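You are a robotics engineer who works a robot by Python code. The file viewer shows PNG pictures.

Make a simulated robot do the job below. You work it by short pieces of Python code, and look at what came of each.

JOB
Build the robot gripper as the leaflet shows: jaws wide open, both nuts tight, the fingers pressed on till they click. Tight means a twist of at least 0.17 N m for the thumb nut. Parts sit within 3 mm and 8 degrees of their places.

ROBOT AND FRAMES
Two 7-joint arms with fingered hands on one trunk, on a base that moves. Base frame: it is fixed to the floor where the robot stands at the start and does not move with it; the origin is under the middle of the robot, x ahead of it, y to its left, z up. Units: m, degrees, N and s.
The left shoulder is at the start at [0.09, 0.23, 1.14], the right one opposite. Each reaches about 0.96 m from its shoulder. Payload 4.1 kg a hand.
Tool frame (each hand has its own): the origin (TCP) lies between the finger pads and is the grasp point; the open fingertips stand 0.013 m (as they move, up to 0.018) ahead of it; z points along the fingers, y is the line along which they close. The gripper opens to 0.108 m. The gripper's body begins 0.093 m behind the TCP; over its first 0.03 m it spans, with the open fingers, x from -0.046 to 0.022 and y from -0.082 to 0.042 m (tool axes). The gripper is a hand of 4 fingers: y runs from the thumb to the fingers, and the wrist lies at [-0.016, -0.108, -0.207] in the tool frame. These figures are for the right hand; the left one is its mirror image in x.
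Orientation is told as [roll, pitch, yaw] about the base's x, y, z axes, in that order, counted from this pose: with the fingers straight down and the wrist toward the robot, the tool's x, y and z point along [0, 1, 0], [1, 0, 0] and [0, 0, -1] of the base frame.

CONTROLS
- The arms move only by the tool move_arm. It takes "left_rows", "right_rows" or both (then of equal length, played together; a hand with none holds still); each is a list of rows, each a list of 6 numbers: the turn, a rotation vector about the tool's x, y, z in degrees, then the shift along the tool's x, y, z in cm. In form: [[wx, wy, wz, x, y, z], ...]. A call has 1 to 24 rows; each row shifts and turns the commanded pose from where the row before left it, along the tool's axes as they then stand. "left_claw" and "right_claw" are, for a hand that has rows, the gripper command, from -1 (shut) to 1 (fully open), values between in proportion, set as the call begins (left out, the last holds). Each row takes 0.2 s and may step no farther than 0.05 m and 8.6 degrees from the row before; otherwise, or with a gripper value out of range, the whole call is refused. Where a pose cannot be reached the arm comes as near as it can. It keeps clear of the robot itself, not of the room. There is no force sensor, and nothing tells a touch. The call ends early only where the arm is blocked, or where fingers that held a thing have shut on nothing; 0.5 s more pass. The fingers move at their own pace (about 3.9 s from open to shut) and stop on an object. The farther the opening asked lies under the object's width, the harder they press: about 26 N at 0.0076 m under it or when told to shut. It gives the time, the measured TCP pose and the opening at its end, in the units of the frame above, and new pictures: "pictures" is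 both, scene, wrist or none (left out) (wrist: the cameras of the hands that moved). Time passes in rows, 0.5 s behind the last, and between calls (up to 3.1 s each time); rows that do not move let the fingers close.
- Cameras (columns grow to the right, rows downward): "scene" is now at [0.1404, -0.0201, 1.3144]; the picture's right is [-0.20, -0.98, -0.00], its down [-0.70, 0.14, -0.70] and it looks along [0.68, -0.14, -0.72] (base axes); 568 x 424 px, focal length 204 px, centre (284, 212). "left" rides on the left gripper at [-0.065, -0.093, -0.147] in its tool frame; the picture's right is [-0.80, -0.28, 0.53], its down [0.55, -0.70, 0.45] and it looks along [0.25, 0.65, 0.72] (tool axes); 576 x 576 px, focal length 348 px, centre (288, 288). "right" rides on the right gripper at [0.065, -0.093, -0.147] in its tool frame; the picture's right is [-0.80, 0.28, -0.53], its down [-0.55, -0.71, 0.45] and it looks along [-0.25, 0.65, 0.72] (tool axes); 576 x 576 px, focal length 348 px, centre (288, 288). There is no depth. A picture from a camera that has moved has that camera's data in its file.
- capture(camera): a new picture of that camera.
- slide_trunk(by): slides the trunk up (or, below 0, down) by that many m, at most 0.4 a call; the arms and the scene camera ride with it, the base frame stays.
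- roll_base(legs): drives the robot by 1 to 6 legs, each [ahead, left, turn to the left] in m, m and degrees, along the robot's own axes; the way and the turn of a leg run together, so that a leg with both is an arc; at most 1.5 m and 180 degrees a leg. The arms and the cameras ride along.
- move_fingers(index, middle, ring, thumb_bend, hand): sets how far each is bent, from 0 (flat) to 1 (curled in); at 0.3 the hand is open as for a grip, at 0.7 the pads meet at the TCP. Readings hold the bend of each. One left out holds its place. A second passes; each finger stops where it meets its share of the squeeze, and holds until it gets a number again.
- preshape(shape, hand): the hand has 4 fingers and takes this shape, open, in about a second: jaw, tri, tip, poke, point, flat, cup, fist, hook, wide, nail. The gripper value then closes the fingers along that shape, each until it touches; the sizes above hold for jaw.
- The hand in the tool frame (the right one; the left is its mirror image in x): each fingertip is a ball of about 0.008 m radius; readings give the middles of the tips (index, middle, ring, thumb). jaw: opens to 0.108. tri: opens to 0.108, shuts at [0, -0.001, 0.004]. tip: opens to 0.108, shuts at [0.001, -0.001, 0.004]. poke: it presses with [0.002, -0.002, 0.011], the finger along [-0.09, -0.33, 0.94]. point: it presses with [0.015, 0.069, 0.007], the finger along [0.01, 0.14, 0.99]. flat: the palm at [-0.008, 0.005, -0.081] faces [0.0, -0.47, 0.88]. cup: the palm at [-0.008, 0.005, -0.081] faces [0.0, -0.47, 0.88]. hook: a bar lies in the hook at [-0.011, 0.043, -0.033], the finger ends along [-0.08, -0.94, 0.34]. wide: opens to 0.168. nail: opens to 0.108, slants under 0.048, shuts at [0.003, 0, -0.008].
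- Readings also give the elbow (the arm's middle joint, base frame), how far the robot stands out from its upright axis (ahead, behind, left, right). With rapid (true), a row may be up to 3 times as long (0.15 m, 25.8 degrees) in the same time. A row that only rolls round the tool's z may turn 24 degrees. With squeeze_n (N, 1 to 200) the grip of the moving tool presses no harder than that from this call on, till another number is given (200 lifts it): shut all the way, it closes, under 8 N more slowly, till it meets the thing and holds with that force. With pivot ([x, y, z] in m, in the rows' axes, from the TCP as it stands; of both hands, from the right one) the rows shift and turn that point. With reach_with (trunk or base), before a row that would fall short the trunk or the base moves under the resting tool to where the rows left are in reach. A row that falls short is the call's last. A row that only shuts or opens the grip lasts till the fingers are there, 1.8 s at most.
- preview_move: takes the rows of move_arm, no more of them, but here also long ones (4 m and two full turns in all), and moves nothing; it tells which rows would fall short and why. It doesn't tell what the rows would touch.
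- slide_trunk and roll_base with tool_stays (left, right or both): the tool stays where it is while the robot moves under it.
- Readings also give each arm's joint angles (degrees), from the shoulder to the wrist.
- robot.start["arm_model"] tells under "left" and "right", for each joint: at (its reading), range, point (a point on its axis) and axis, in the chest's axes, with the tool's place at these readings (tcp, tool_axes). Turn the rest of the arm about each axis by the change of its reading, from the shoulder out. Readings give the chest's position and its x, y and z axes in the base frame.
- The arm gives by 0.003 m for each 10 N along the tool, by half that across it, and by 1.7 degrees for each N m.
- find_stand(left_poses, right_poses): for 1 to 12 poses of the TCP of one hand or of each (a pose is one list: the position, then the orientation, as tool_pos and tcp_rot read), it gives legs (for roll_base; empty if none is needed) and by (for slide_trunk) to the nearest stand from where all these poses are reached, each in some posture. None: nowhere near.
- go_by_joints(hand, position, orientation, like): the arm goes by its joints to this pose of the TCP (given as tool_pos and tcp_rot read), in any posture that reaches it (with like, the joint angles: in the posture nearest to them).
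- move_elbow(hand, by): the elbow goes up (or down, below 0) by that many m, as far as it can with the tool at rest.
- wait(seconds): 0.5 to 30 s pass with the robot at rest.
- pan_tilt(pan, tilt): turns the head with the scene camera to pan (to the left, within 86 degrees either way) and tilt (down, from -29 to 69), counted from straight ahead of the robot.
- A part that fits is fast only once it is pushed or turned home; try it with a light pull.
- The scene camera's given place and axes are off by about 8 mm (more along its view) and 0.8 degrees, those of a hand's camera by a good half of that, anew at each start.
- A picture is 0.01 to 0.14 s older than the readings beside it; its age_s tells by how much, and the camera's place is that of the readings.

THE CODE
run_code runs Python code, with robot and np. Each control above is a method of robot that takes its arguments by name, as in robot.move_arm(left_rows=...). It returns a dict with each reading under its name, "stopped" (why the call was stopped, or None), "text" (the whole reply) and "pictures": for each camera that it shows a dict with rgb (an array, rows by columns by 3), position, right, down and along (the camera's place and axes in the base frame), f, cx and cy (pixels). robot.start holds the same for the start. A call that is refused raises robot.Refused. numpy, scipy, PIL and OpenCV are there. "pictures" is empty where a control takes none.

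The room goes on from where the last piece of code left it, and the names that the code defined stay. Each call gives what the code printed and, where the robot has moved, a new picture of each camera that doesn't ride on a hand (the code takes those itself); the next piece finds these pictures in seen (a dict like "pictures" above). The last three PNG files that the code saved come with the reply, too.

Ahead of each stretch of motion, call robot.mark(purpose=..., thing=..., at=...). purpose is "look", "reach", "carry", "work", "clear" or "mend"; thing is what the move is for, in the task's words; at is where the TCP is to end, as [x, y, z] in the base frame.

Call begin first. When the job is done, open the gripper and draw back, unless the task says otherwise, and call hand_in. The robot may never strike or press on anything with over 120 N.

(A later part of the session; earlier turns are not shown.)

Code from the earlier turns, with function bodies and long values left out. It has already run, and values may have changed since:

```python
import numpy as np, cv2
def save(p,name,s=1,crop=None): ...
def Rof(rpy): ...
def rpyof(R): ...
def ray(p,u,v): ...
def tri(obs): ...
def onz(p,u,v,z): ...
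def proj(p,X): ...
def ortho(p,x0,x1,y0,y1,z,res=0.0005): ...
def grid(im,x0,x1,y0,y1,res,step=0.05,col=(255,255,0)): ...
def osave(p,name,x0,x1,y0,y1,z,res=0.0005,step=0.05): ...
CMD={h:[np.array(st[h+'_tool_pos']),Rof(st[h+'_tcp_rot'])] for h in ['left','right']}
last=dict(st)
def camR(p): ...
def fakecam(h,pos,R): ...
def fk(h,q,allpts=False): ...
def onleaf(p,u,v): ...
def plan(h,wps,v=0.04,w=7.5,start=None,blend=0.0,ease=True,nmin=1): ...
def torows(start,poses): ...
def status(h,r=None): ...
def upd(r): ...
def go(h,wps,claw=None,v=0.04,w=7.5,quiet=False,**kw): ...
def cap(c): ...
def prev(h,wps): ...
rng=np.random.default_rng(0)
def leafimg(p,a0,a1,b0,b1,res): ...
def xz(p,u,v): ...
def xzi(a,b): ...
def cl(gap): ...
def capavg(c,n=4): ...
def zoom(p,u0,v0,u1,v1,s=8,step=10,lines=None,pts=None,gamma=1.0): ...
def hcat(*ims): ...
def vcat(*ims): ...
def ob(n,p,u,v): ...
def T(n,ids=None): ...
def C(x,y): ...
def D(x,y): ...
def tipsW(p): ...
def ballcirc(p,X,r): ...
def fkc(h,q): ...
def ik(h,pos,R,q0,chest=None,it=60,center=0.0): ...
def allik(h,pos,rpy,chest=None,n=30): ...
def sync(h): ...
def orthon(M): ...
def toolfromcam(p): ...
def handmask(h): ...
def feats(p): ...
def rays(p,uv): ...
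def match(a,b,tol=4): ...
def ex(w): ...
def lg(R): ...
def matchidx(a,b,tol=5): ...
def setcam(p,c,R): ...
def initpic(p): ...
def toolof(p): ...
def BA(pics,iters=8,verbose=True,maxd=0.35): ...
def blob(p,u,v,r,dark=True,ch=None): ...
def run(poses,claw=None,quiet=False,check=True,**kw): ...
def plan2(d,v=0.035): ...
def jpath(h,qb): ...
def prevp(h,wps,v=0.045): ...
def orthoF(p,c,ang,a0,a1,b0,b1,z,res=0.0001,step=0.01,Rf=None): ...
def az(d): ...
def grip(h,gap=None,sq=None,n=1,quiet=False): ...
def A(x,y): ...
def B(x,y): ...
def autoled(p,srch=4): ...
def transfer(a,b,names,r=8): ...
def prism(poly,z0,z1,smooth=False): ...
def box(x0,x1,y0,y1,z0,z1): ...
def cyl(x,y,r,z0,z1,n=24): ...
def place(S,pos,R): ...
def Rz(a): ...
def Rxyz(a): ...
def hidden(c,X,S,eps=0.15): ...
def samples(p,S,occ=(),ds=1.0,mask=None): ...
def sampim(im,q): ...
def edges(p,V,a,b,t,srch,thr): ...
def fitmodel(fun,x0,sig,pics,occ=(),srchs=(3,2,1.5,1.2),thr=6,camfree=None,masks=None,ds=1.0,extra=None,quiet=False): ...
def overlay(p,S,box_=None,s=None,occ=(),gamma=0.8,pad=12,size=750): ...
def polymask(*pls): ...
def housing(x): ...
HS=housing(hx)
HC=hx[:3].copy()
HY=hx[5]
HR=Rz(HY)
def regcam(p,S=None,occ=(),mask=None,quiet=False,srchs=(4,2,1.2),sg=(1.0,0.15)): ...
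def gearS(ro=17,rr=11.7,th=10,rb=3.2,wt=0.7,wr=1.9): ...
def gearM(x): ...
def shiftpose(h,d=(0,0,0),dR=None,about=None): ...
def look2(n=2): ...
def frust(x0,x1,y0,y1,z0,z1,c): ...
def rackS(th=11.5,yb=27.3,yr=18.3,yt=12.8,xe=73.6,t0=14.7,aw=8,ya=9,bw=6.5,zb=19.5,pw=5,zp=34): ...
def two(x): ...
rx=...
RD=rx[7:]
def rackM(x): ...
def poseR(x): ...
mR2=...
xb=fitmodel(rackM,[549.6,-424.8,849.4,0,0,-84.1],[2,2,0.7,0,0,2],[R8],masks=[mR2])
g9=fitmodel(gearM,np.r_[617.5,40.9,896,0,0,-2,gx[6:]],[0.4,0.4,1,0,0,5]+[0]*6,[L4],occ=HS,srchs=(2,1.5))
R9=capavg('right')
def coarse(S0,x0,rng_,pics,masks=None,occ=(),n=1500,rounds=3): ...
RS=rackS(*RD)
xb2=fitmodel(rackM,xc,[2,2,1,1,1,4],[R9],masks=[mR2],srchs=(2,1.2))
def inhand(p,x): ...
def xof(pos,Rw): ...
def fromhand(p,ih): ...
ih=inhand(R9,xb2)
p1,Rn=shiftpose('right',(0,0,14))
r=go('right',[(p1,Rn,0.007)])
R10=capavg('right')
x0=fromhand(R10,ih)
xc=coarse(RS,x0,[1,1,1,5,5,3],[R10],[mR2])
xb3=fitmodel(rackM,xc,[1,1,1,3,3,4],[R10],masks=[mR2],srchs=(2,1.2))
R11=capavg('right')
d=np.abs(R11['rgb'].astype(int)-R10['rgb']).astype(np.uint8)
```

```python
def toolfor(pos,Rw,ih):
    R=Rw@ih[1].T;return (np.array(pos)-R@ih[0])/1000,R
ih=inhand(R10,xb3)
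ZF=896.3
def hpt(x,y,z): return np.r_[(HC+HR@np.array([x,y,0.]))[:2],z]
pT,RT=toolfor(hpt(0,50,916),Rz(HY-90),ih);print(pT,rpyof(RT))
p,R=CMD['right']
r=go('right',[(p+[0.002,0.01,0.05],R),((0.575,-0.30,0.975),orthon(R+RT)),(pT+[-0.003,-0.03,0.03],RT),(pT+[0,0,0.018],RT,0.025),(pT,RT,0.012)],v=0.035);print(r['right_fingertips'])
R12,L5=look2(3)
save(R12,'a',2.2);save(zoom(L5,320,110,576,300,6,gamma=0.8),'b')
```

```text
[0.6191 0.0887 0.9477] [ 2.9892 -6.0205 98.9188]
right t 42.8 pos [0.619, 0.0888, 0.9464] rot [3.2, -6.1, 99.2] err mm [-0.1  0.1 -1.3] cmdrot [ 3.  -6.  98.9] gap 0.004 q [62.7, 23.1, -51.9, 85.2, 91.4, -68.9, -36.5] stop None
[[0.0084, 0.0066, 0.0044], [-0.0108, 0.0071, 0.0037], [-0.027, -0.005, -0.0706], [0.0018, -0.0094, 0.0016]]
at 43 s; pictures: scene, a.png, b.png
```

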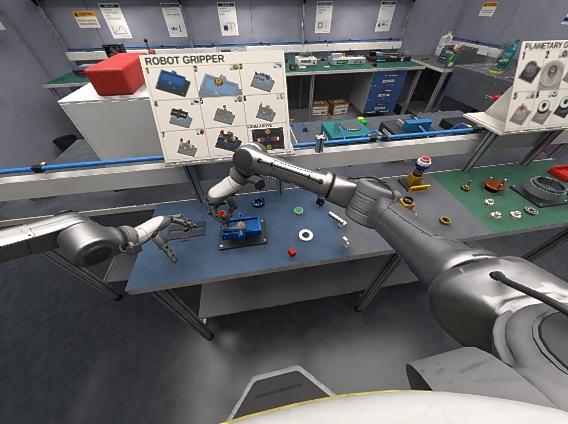

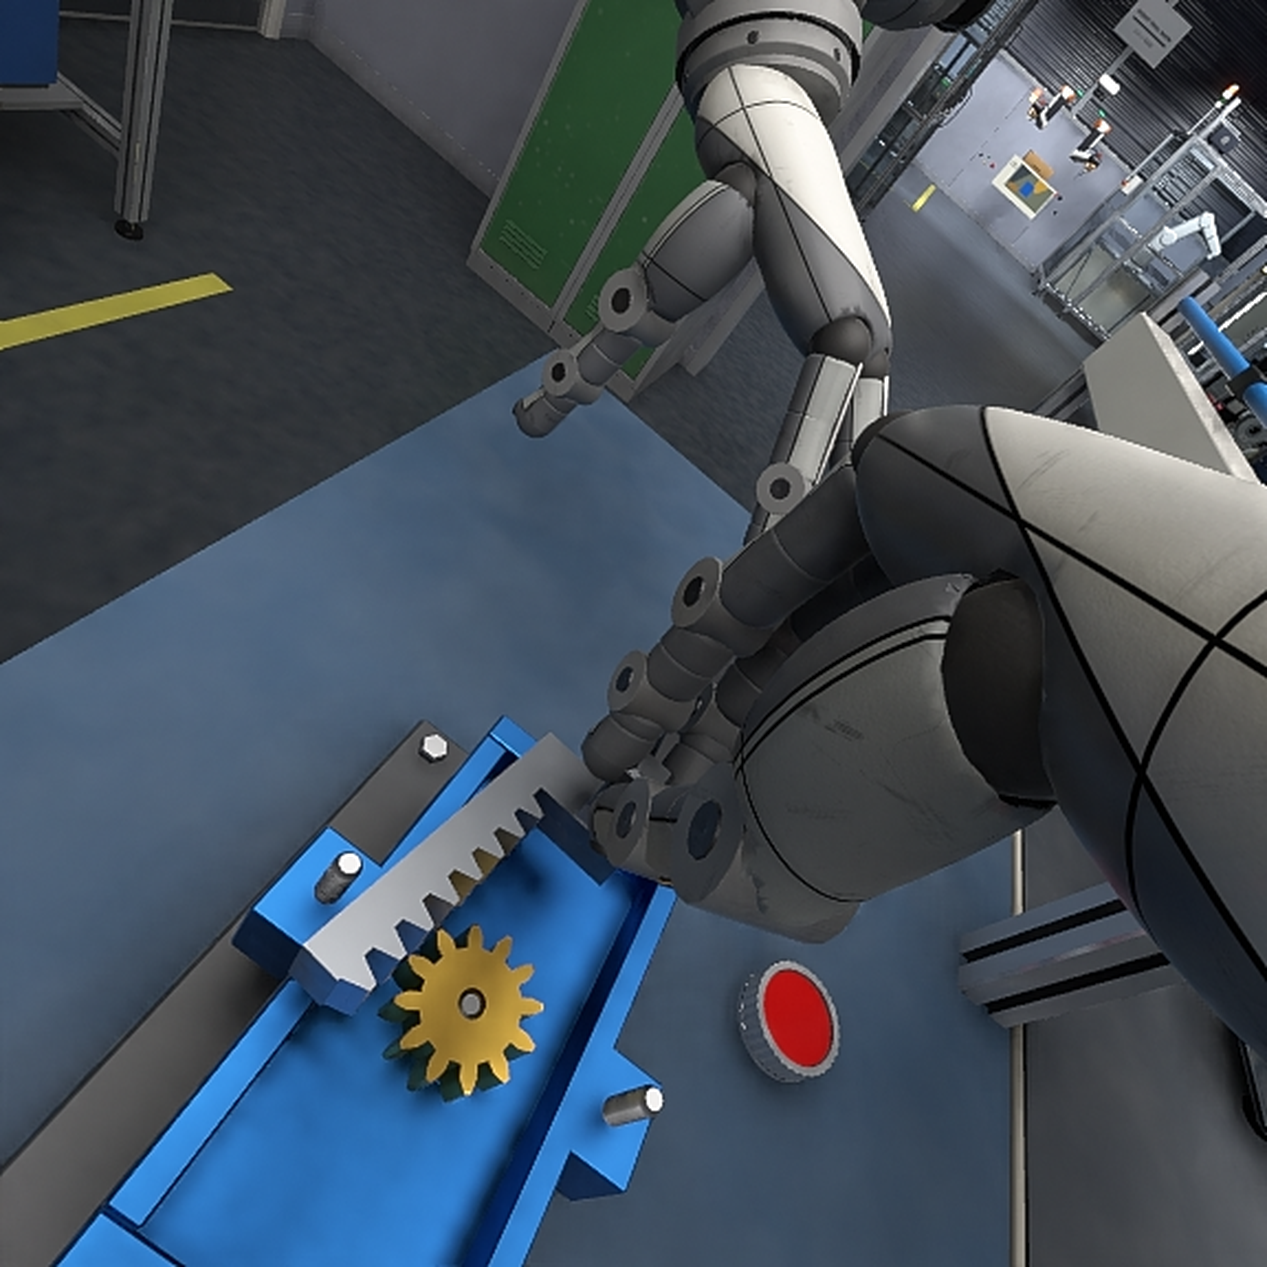

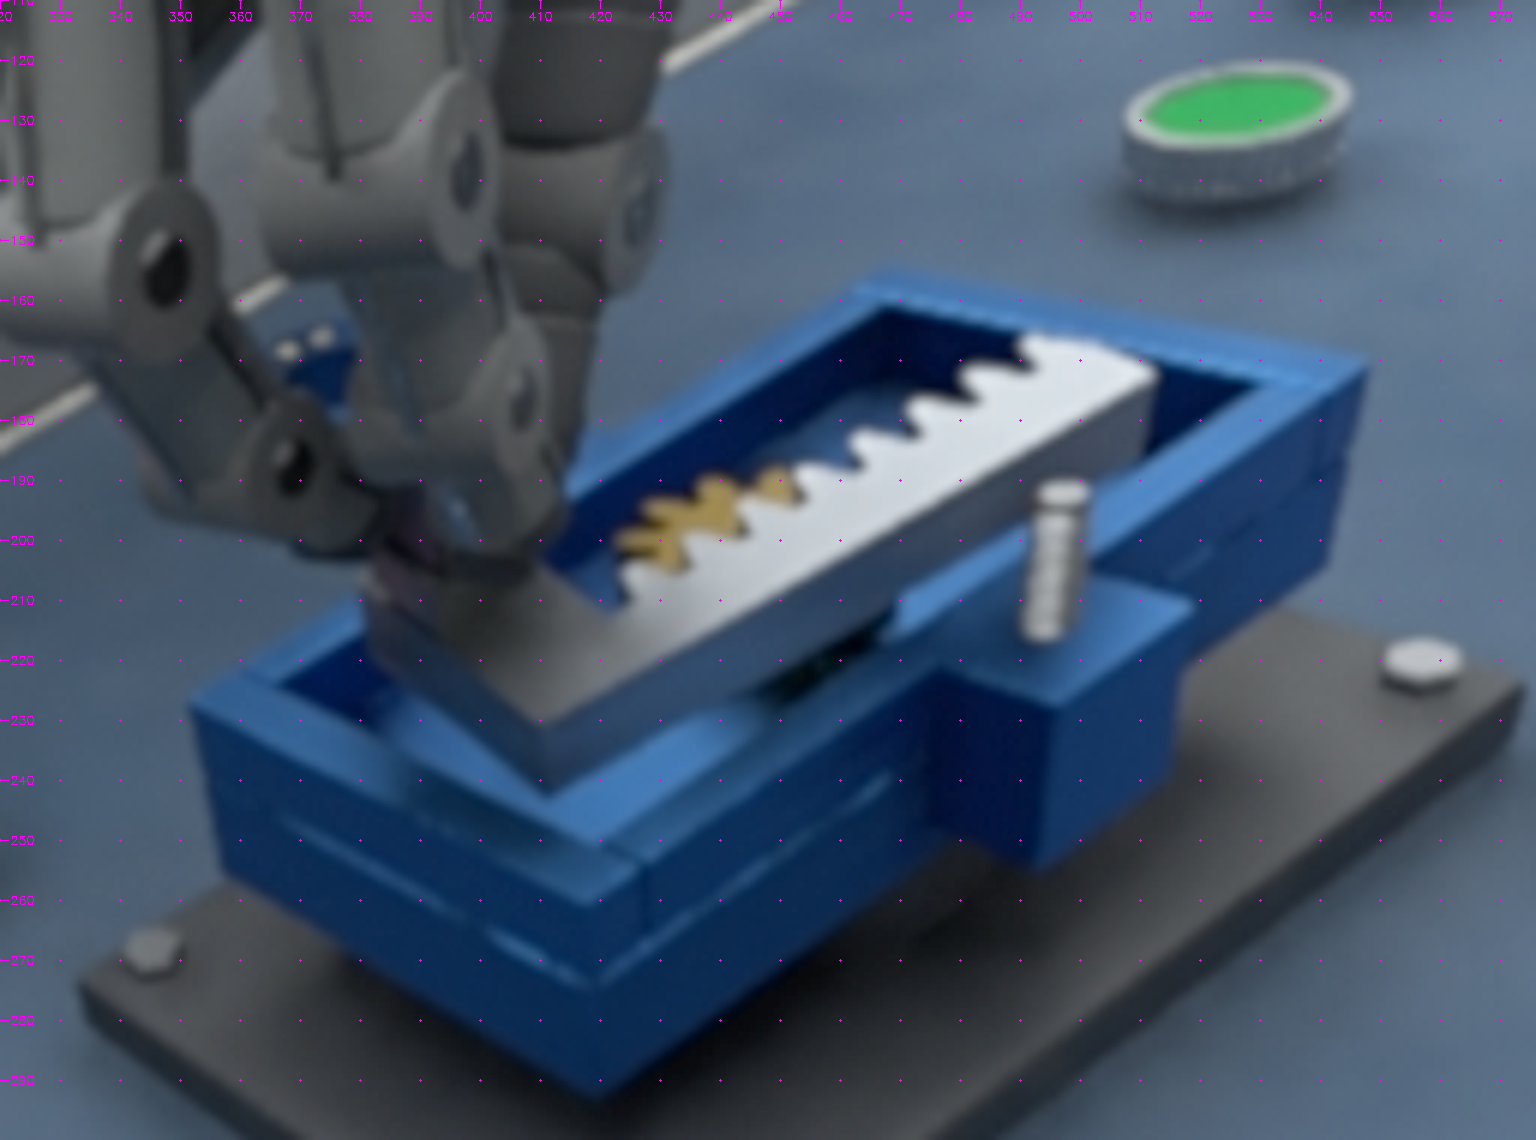

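```python
def handcaps(h,tips):
    s=1 if h=='right' else -1;C=[]
    for k in range(3):
        T_=np.array(tips[k])
        if T_[2]<-0.03: ch=[T_,T_+[0,0.005,0.02],[T_[0],0.025,-0.035],[T_[0],0.028,-0.08]]
        else: ch=[T_,T_+[0,0.012,-0.010],[T_[0]*1.2,0.5*T_[1]+0.029,-0.030],[T_[0]*1.3,0.03,-0.08]]
        C+=[(ch[i],ch[i+1],0.011) for i in range(3)]
    T_=np.array(tips[3]);ch=[T_,T_+[0,-0.011,-0.018],[T_[0],0.5*T_[1]-0.033,-0.052],[0,-0.05,-0.10]]
    C+=[(ch[0],ch[1],0.011),(ch[1],ch[2],0.014),(ch[2],ch[3],0.022),([-0.01*s,0.01,-0.1],[-0.015*s,-0.06,-0.15],0.04)]
    return C
def othermask(p,h=None,pose=None):
    h=h or ('left' if p['cam']=='right' else 'right');t,R=pose or (np.array(last[h+'_tool_pos']),Rof(last[h+'_tcp_rot']));m=np.full((576,576),255,np.uint8)
    for a,b,rad in handcaps(h,last[h+'_fingertips']):
        W=[t+R@np.array(x) for x in (a,b)]
        if min((x-p['position'])@p['along'] for x in W)<0.06: continue
        cv2.fillConvexPoly(m,cv2.convexHull(np.clip(np.vstack([ballcirc(p,x,rad) for x in W]),-2000,2000).astype(np.int32)),0)
    return m
mRc=polymask([(576,215),(445,182),(385,190),(310,255),(275,300),(262,335),(270,355),(267,392),(285,405),(320,425),(378,432),(395,410),(480,380),(576,500)])
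def rel(x): 
    q=HR.T@(x[:3]-np.r_[HC[:2],0]);return np.round(np.r_[q,x[3:5],x[5]-HY],2)
for p in (R12,L5): initpic(p)
mL=othermask(L5);GS=gearM(g9);x0=fromhand(R12,ih);print(rel(x0))
xc=coarse(RS,x0,[2,2,2,5,5,5],[R12,L5],[mRc,mL],n=2500);print(rel(xc))
regcam(R12,occ=GS+rackM(xc),mask=mRc);regcam(L5,occ=GS+rackM(xc),mask=mL)
xb=fitmodel(rackM,xc,[1,1,1,3,3,4],[R12,L5],masks=[mRc,mL],occ=HS,srchs=(1.5,1));print(rel(xb))
g9=fitmodel(gearM,g9,[0.5,0.5,1,0,0,5]+[0]*6,[R12],occ=HS+rackM(xb),srchs=(2,1));print(rel(g9))
save(overlay(R12,HS+rackM(xb)+gearM(g9),size=1300),'a')
im=overlay(L5,rackM(xb),size=1300);save(im,'b')
```

```text
[ -0.15  49.5  915.22   0.04   0.19 -89.77]
[ -0.84  49.52 916.02  -3.71  -1.09 -96.75]
fit n [1076] med 0.29 x [0.] sd [0.]
  cam 26 [ 0.87 -0.59  1.68] [ 0.1  -0.17  0.18]
fit n [1310] med 0.27 x [0.] sd [0.]
  cam 27 [-0.47 -1.15  0.72] [-0.08 -0.06  0.09]
fit n [367, 338] med 0.32 x [ 620.23   89.52  916.31   -4.67   -2.82 -100.35] sd [0.14 0.09 0.14 0.18 0.36 0.13]
[  1.26  48.69 916.31  -4.67  -2.82 -98.49]
fit n [318] med 0.26 x [617.03  40.94 897.2    0.     0.    -0.66  17.26  11.7   11.95   3.2    0.71   2.52] sd [0.11 0.18 0.49 0.   0.   0.18 0.   0.   0.   0.   0.   0.  ]
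[ -0.35   0.03 897.2    0.     0.     1.2 ]
at 43 s; pictures: a.png, b.png
```

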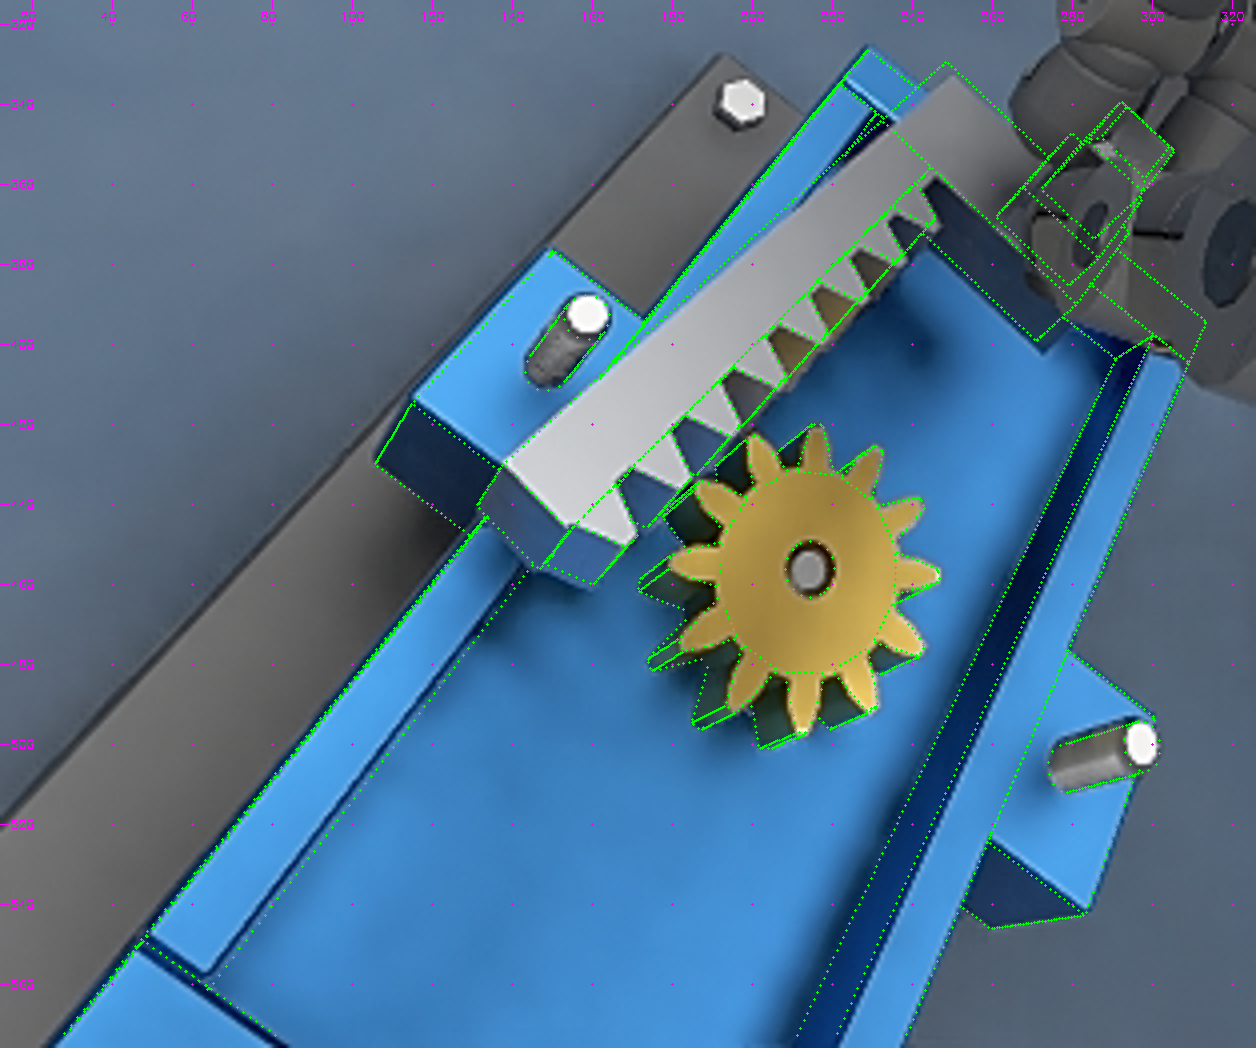

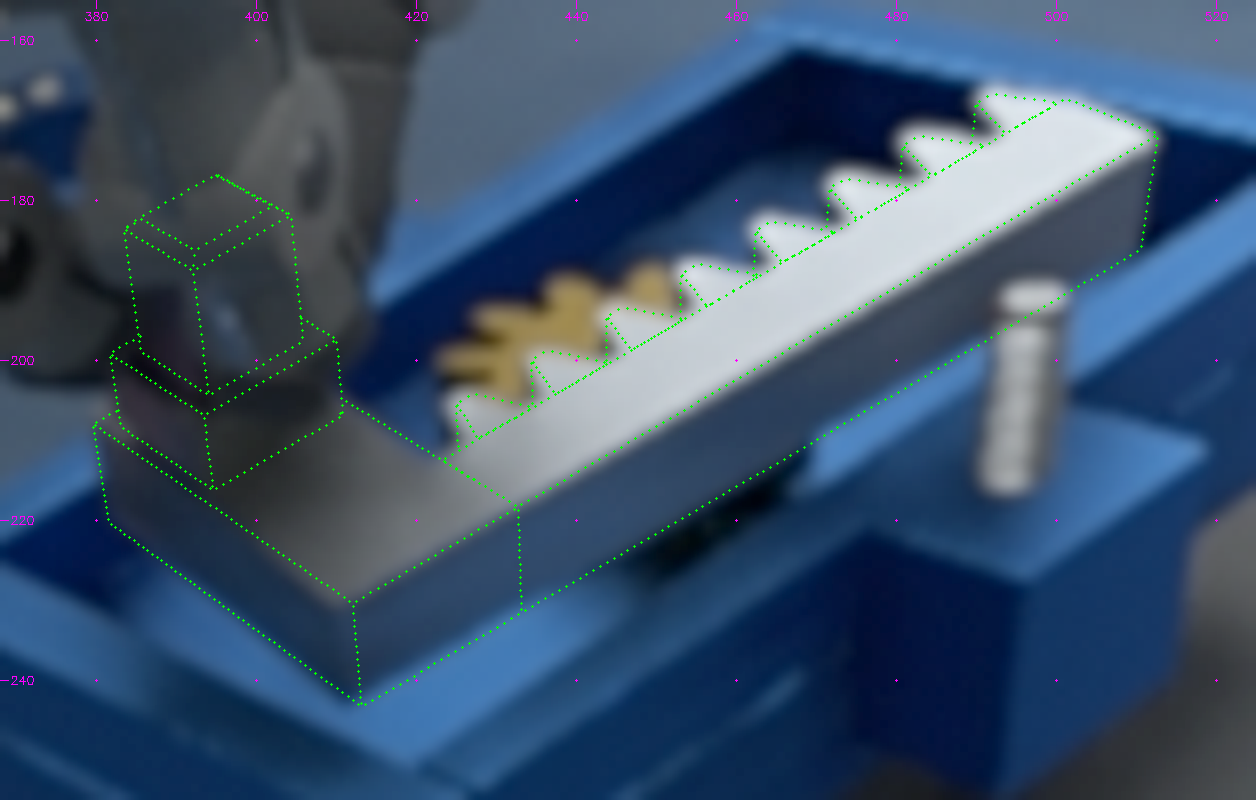

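```python
def fit6(S0,x0,pics,masks,occ=(),rg=(2,2,2,3,3,3),sig=(1.5,1.5,1.5,3,3,4),n=1500,quiet=False):
    xc=coarse(S0,x0,rg,pics,masks,occ,n=n,rounds=4)
    x=fitmodel(lambda x:place(S0,x[:3],poseR(x)),xc,sig,pics,masks=masks,occ=occ,srchs=(1.5,1.0),quiet=True)
    if not quiet: print('coarse',rel(xc),'fine',rel(x))
    return x
for k in range(2): xb=fit6(RS,xb,[R12,L5],[mRc,mL],HS)
save(vcat(overlay(R12,rackM(xb),size=1000),overlay(L5,rackM(xb),size=1000)),'a')
```

```text
coarse [  2.93  47.69 916.06  -6.16  -4.38 -99.77] fine [  3.13  47.74 916.2   -6.05  -4.85 -99.87]
coarse [  3.01  47.67 916.33  -6.06  -4.77 -99.76] fine [  3.14  47.74 916.23  -6.06  -4.92 -99.87]
at 43 s; pictures: a.png
```

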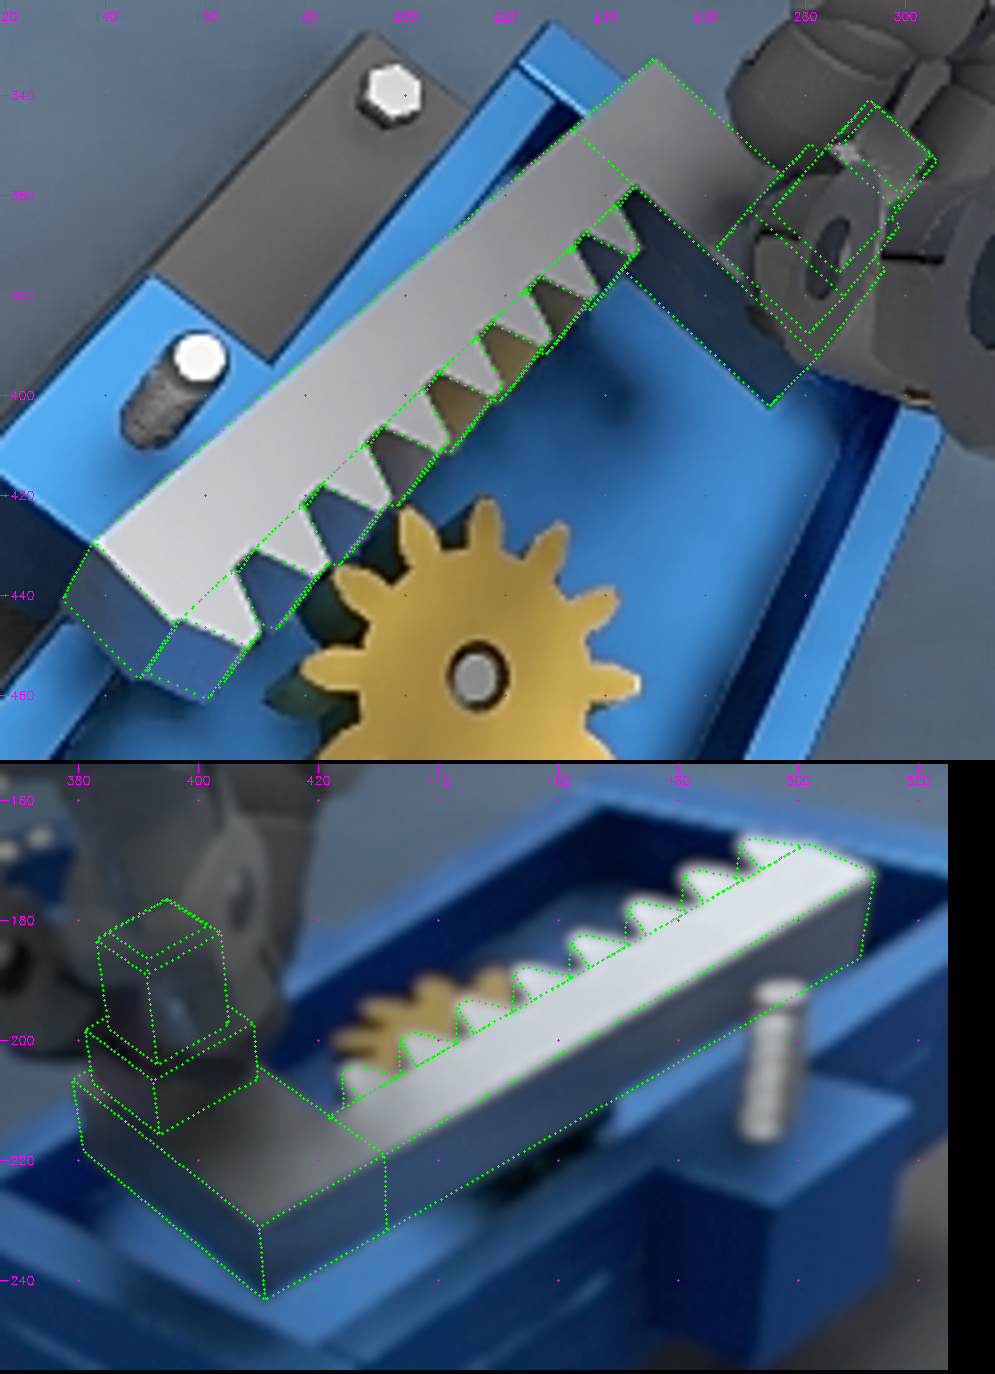

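```python
def correct(h,x,pos,Rw):
    """new commanded pose that takes part from measured pose x to (pos,Rw)"""
    p,R=CMD[h];dR=Rw@poseR(x).T;t=np.array(last[h+'_tool_pos'])*1000
    return shiftpose(h,np.array(pos)-x[:3],dR,x[:3]-t)
ih=inhand(R12,xb)
pT,RT=correct('right',xb,hpt(0.1,49.8,911.5),Rz(HY-90));print(pT,rpyof(RT))
r=go('right',[(pT,RT,0.004)],w=6);print(r['right_fingertips'])
def measure(S0,ih,occ,own=None,h='right',rg=(2,2,2,3,3,3),base=None,show=True):
    Ra,La=look2(2)
    for p in (Ra,La): initpic(p)
    me,ot=(Ra,La) if h=='right' else (La,Ra)
    own=mRc if own is None else own;mo=othermask(ot);x=fromhand(me,ih);print('expected',rel(x))
    S=place(S0,x[:3],poseR(x));base=base or HS
    regcam(me,S=base,occ=list(occ)+S,mask=own,quiet=True);regcam(ot,S=base,occ=list(occ)+S,mask=mo,quiet=True)
    x=fromhand(me,ih);print('rigid   ',rel(x))
    for k in range(2): x=fit6(S0,x,[me,ot],[own,mo],base+list(occ),rg=rg)
    S=place(S0,x[:3],poseR(x))
    if show: save(hcat(overlay(me,S,size=850,pad=30,occ=base+list(occ)),overlay(ot,S,size=850,pad=30,occ=base+list(occ))),'a')
    return x,me,ot
xb,Ra,La=measure(RS,ih,gearM(g9))
```

```text
[0.6192 0.0877 0.943 ] [  7.0007 -12.7519 108.1293]
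right t 44.1 pos [0.6181, 0.0875, 0.9437] rot [7.0, -12.7, 108.0] err mm [-1.1 -0.2  0.7] cmdrot [  7.  -12.8 108.1] gap 0.0032 q [63.4, 19.2, -47.5, 72.9, 102.7, -76.8, -52.9] stop None
[[0.0097, 0.0051, 0.0046], [-0.0096, 0.0079, 0.0043], [-0.027, -0.005, -0.0706], [0.001, -0.0102, 0.0019]]
expected [ -0.87  51.24 911.49  -0.05  -0.44 -90.47]
rigid    [ -0.06  51.03 911.45  -0.07  -0.58 -90.43]
coarse [ -0.9   49.64 911.76  -0.48   0.24 -86.98] fine [ -1.03  49.85 911.52  -0.17   1.1  -87.01]
coarse [ -0.92  49.73 911.71  -0.31   0.75 -87.09] fine [ -1.03  49.85 911.51  -0.16   1.12 -87.01]
at 44 s; pictures: scene, a.png
```

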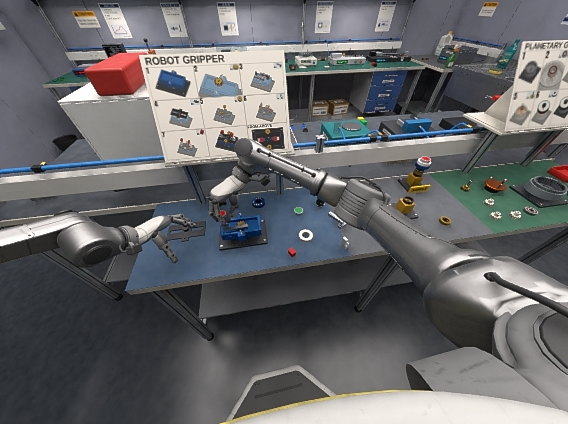

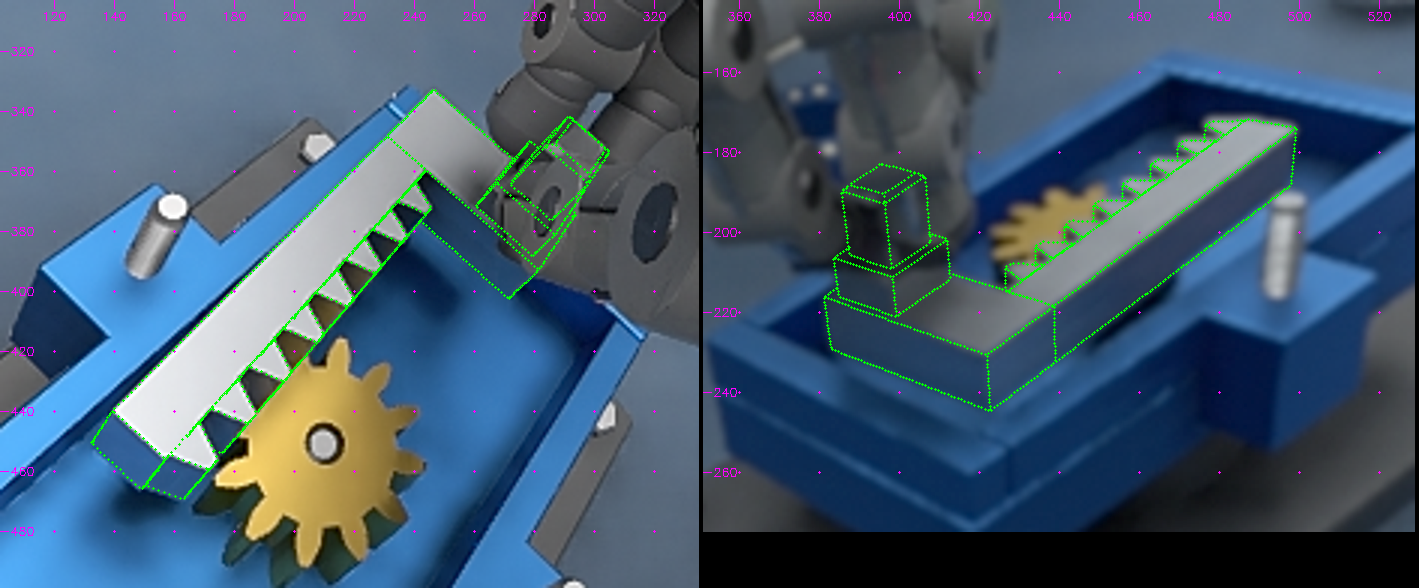

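```python
ih=inhand(Ra,xb)
pT,RT=correct('right',xb,hpt(0.5,49.6,910.0),Rz(HY-90))
r=go('right',[(pT,RT,0.003),(pT-[0,0,0.0035],RT,0.002)],w=6);print(r['right_fingertips'])
xb,Ra,La=measure(RS,ih,gearM(g9))
```

```text
right t 45.4 pos [0.6197, 0.0862, 0.9383] rot [6.2, -12.7, 105.6] err mm [-0.2 -1.1  0.4] cmdrot [  5.9 -12.6 105.4] gap 0.0038 q [62.3, 20.7, -48.8, 75.6, 101.7, -73.3, -50.7] stop None
[[0.0097, 0.0058, 0.0027], [-0.0096, 0.0079, 0.0043], [-0.027, -0.005, -0.0706], [0.001, -0.0102, 0.0019]]
expected [ -0.12  49.   906.24   0.1    0.47 -89.66]
rigid    [  0.11  48.88 906.    -0.     0.45 -89.81]
coarse [  0.34  48.72 906.9    0.03  -1.13 -90.21] fine [  0.27  48.92 906.75   0.3   -0.65 -90.2 ]
coarse [  0.34  48.69 906.86   0.14  -0.62 -90.27] fine [  0.27  48.92 906.74   0.3   -0.62 -90.2 ]
at 45 s; pictures: scene, a.png
```

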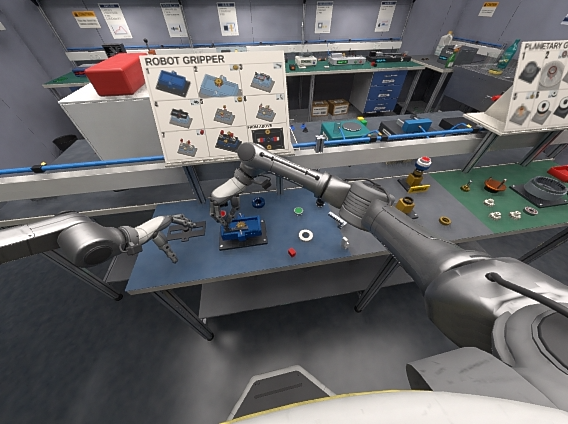

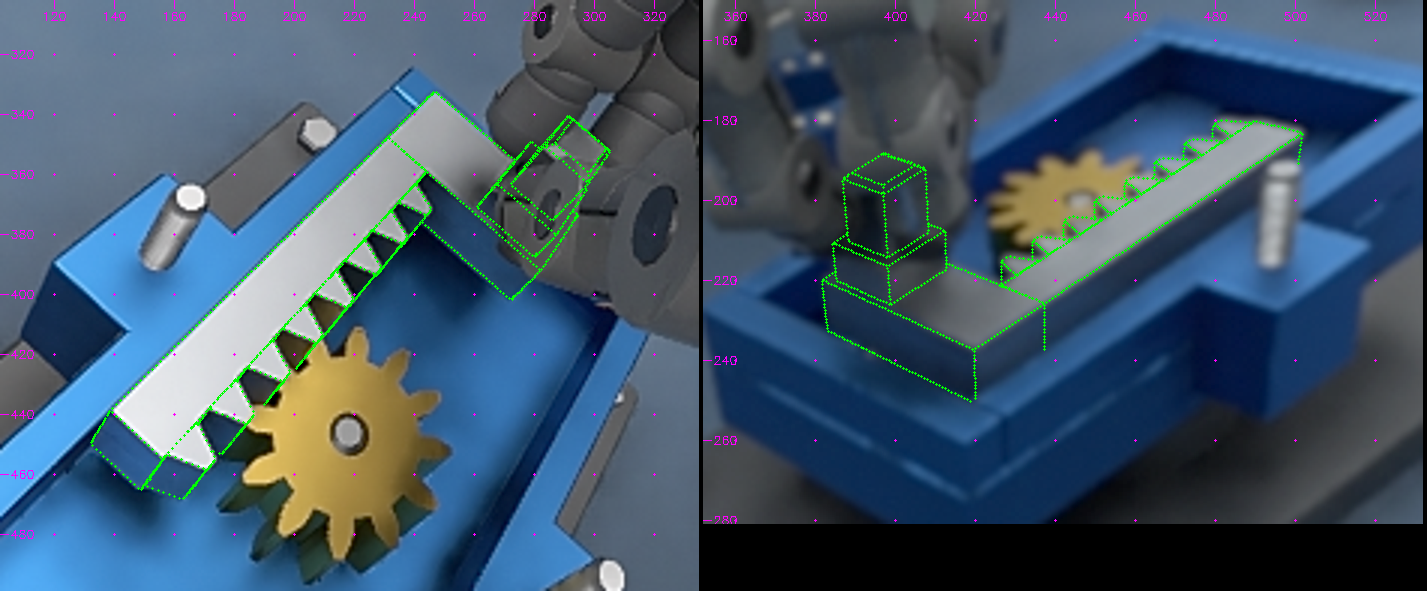

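```python
ih=inhand(Ra,xb)
pT,RT=shiftpose('right',(0.0,0.6,-5))
r=go('right',[(pT,RT,0.0025),(pT+[0,0.0004,-0.0052],RT,0.0025)],w=6);print(r['right_fingertips'])
xb,Ra,La=measure(RS,ih,gearM(g9))
```

```text
right t 47.1 pos [0.6209, 0.0874, 0.9286] rot [6.2, -12.7, 105.5] err mm [ 1.  -0.9  0.9] cmdrot [  5.9 -12.6 105.4] gap 0.0044 q [61.9, 20.1, -48.9, 74.4, 101.4, -73.1, -51.8] stop None
[[0.0097, 0.0058, 0.0027], [-0.0096, 0.0079, 0.0043], [-0.027, -0.005, -0.0706], [0.001, -0.0102, 0.0019]]
expected [  1.05  49.83 897.48   0.43  -0.6  -90.04]
rigid    [  1.1   49.63 896.44   0.16  -0.55 -90.2 ]
coarse [  0.94  49.03 896.85  -0.59   0.08 -90.07] fine [  1.04  49.27 896.89  -0.27  -0.04 -90.14]
coarse [  0.99  49.11 897.03  -0.41  -0.21 -90.09] fine [  1.04  49.27 896.88  -0.27  -0.04 -90.14]
at 47 s; pictures: scene, a.png
```

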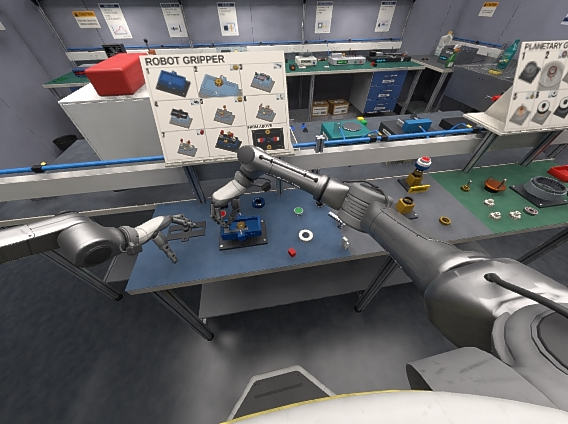

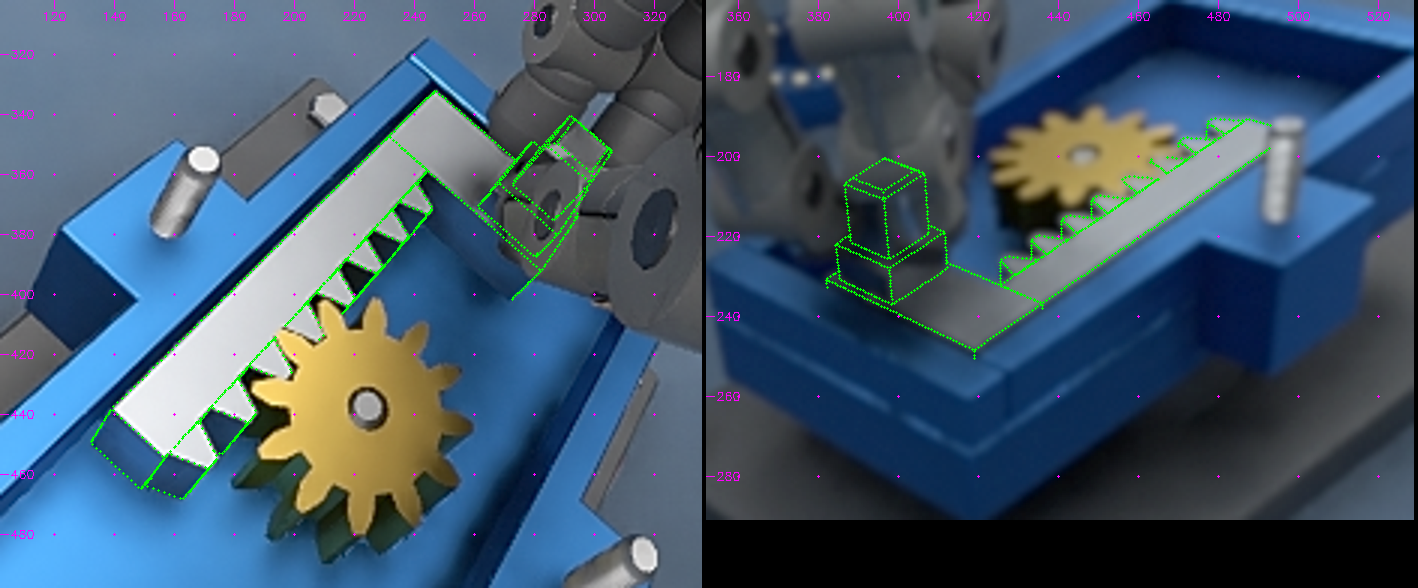

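```python
ihB=inhand(Ra,xb);print(ihB[0]+ihB[1]@[0,0,27])
pT,RT=shiftpose('right',(-1.0,1.0,-0.3))
r=go('right',[(pT,RT,0.002)])
robot.mark(purpose='clear',thing='rack',at=[0.62,0.085,0.97])
grip('right',0.022)
ihA=(ihB[0],ihB[1]@Rz(-90))
pA,RA=toolfor(np.r_[rx[:2],849.3],Rz(rx[2]),ihA);print(pA,rpyof(RA))
Ra,La=look2(2);regcam(La,occ=GS+rackM(xb),mask=othermask(La),quiet=True);regcam(Ra,occ=GS+rackM(xb),mask=mR2,quiet=True)
xb=fit6(RS,xb,[Ra,La],[mR2,othermask(La)],HS+GS,rg=(1.5,1.5,1,1,1,1.5))
save(zoom(Ra,110,300,340,490,6),'a')
```

```text
[-0.5404  2.1166  4.2793]
right t 47.8 pos [0.6187, 0.0884, 0.9266] rot [6.2, -12.6, 105.6] err mm [-0.2 -0.9 -0.8] cmdrot [  5.9 -12.6 105.4] gap 0.0043 q [61.8, 20.1, -49.0, 74.8, 101.2, -72.9, -51.6] stop None
right t 49.3 pos [0.6186, 0.0888, 0.9272] rot [6.3, -12.6, 105.6] err mm [-0.3 -0.5 -0.2] cmdrot [  5.9 -12.6 105.4] gap 0.0206 q [61.8, 20.0, -49.1, 74.6, 101.2, -72.9, -51.6] stop None
[[0.0088, 0.0185, 0.0044], [-0.0092, 0.0197, 0.0049], [-0.0263, -0.0069, -0.0609], [-0.0015, -0.0186, 0.0027]] [0.62, 0.61, 0.95, 0.63]
[ 0.5794 -0.3243  0.88  ] [  6.2621 -12.6994 -42.2001]
coarse [  0.3   49.56 896.59  -0.76  -0.07 -89.89] fine [  0.29  49.83 896.77  -0.3    0.07 -89.83]
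at 49 s; pictures: scene, a.png
```

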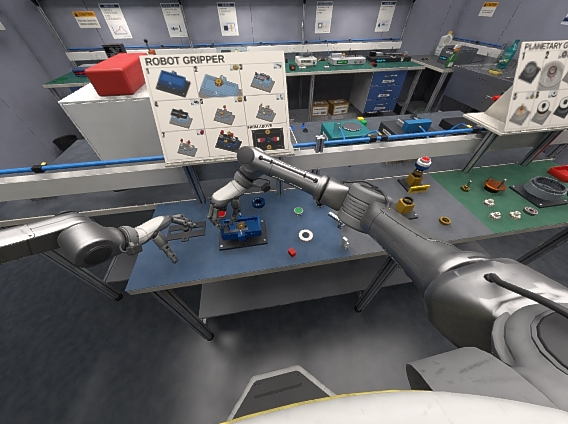

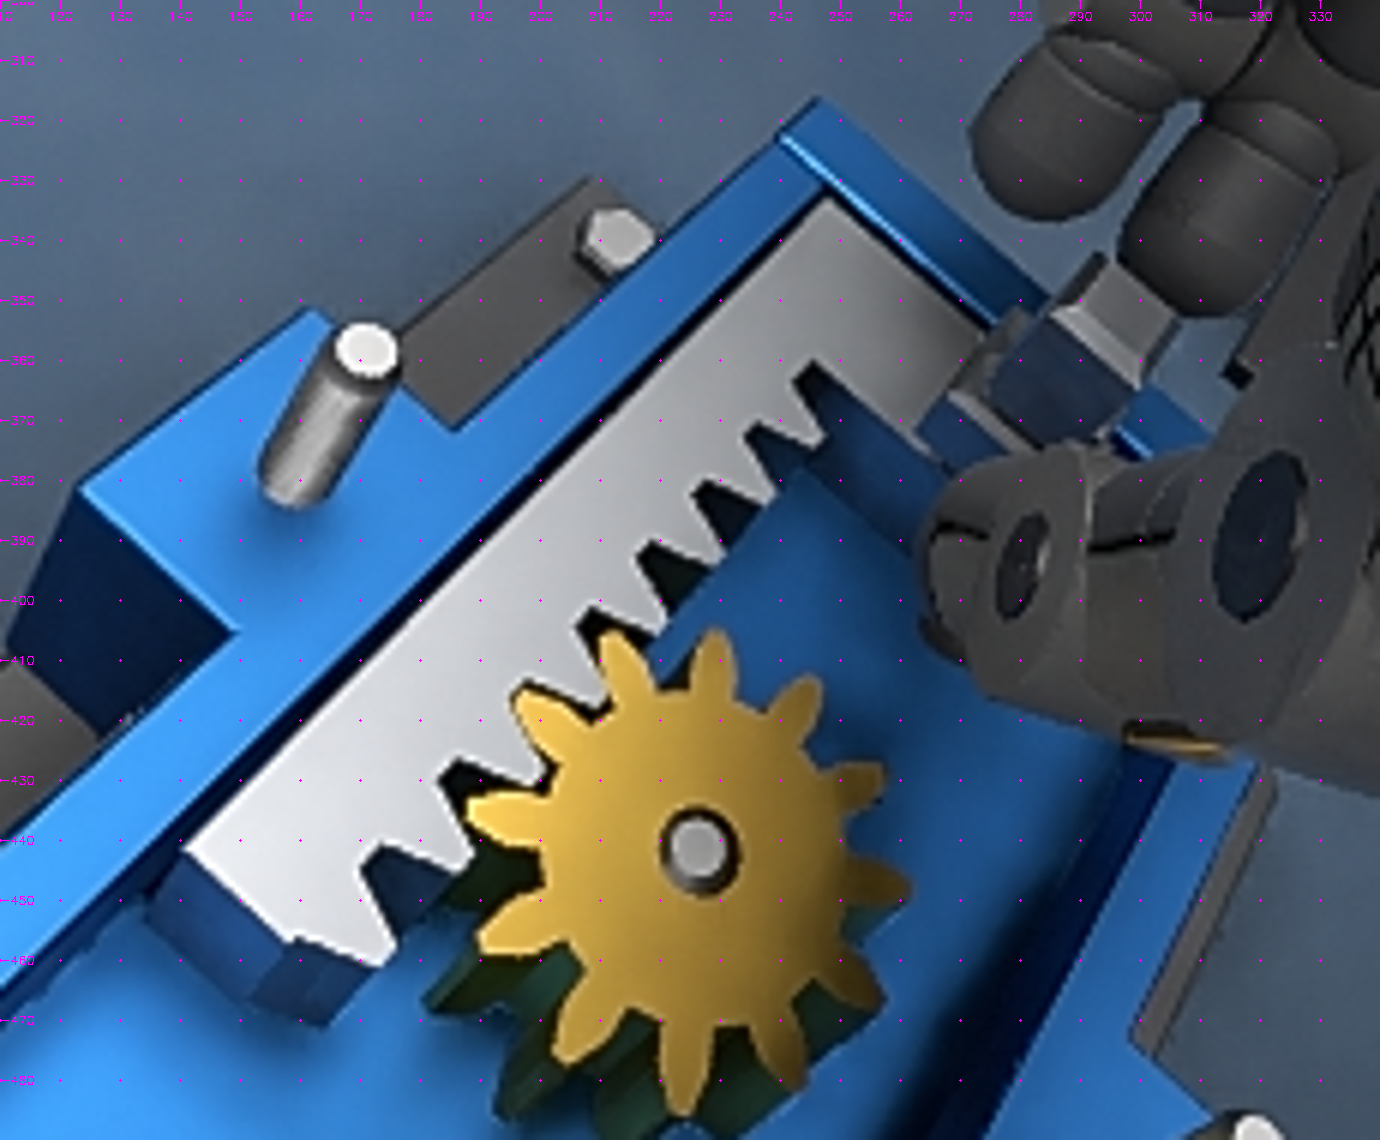

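```python
RBS=rackM(xb);xB=xb.copy()
g9=fitmodel(gearM,g9,[0.5,0.5,0.5,0,0,5]+[0]*6,[Ra],occ=HS+RBS,srchs=(2,1));print(rel(g9));GS=gearM(g9)
p,R=CMD['right']
robot.mark(purpose='reach',thing='second rack',at=[float(v) for v in pA])
r=go('right',[(p+[0,0,0.025],R,0.013),(p+[0,-0.02,0.045],(6,-12.6,97)),((0.595,-0.12,0.975),(6,-12.6,32)),(pA+[0,0.02,0.07],(6,-12.6,-35)),(pA+[0,0,0.045],RA),(pA+[0,0,0.024],RA,0.02)],v=0.04,w=8.3)
R13=capavg('right');L6=capavg('left');initpic(R13)
xa=fit6(RS,np.r_[rx[:2],849.3,0,0,rx[2]],[R13],[mR2],rg=(3,3,0,0,0,2),sig=(2,2,0.7,0,0,2));print(xa)
t,R=toolof(R13);print(t,'target',toolfor(xa[:3],poseR(xa),ihA)[0])
save(R13,'b',2.2);save(overlay(R13,rackM(xa),size=900),'a')
```

```text
fit n [305] med 0.24 x [617.46  40.64 896.98   0.     0.     0.2   17.26  11.7   11.95   3.2    0.71   2.52] sd [0.06 0.18 0.33 0.   0.   0.17 0.   0.   0.   0.   0.   0.  ]
[  0.09  -0.26 896.98   0.     0.     2.06]
right t 54.2 pos [0.5795, -0.3249, 0.9045] rot [6.4, -12.9, -42.0] err mm [ 0.1 -0.6  0.5] cmdrot [  6.3 -12.7 -42.2] gap 0.0209 q [15.4, 37.9, -33.6, 121.9, -8.8, -98.5, 82.8] stop None
coarse [ -23.85 -368.7   849.3     0.      0.     32.02] fine [ -23.94 -368.65  849.42    0.      0.     32.19]
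[ 581.466  -326.7792  849.4207    0.        0.       30.3226]
[ 0.5793 -0.3247  0.9053] target [ 0.5793 -0.3247  0.8802]
at 54 s; pictures: scene, b.png, a.png
```

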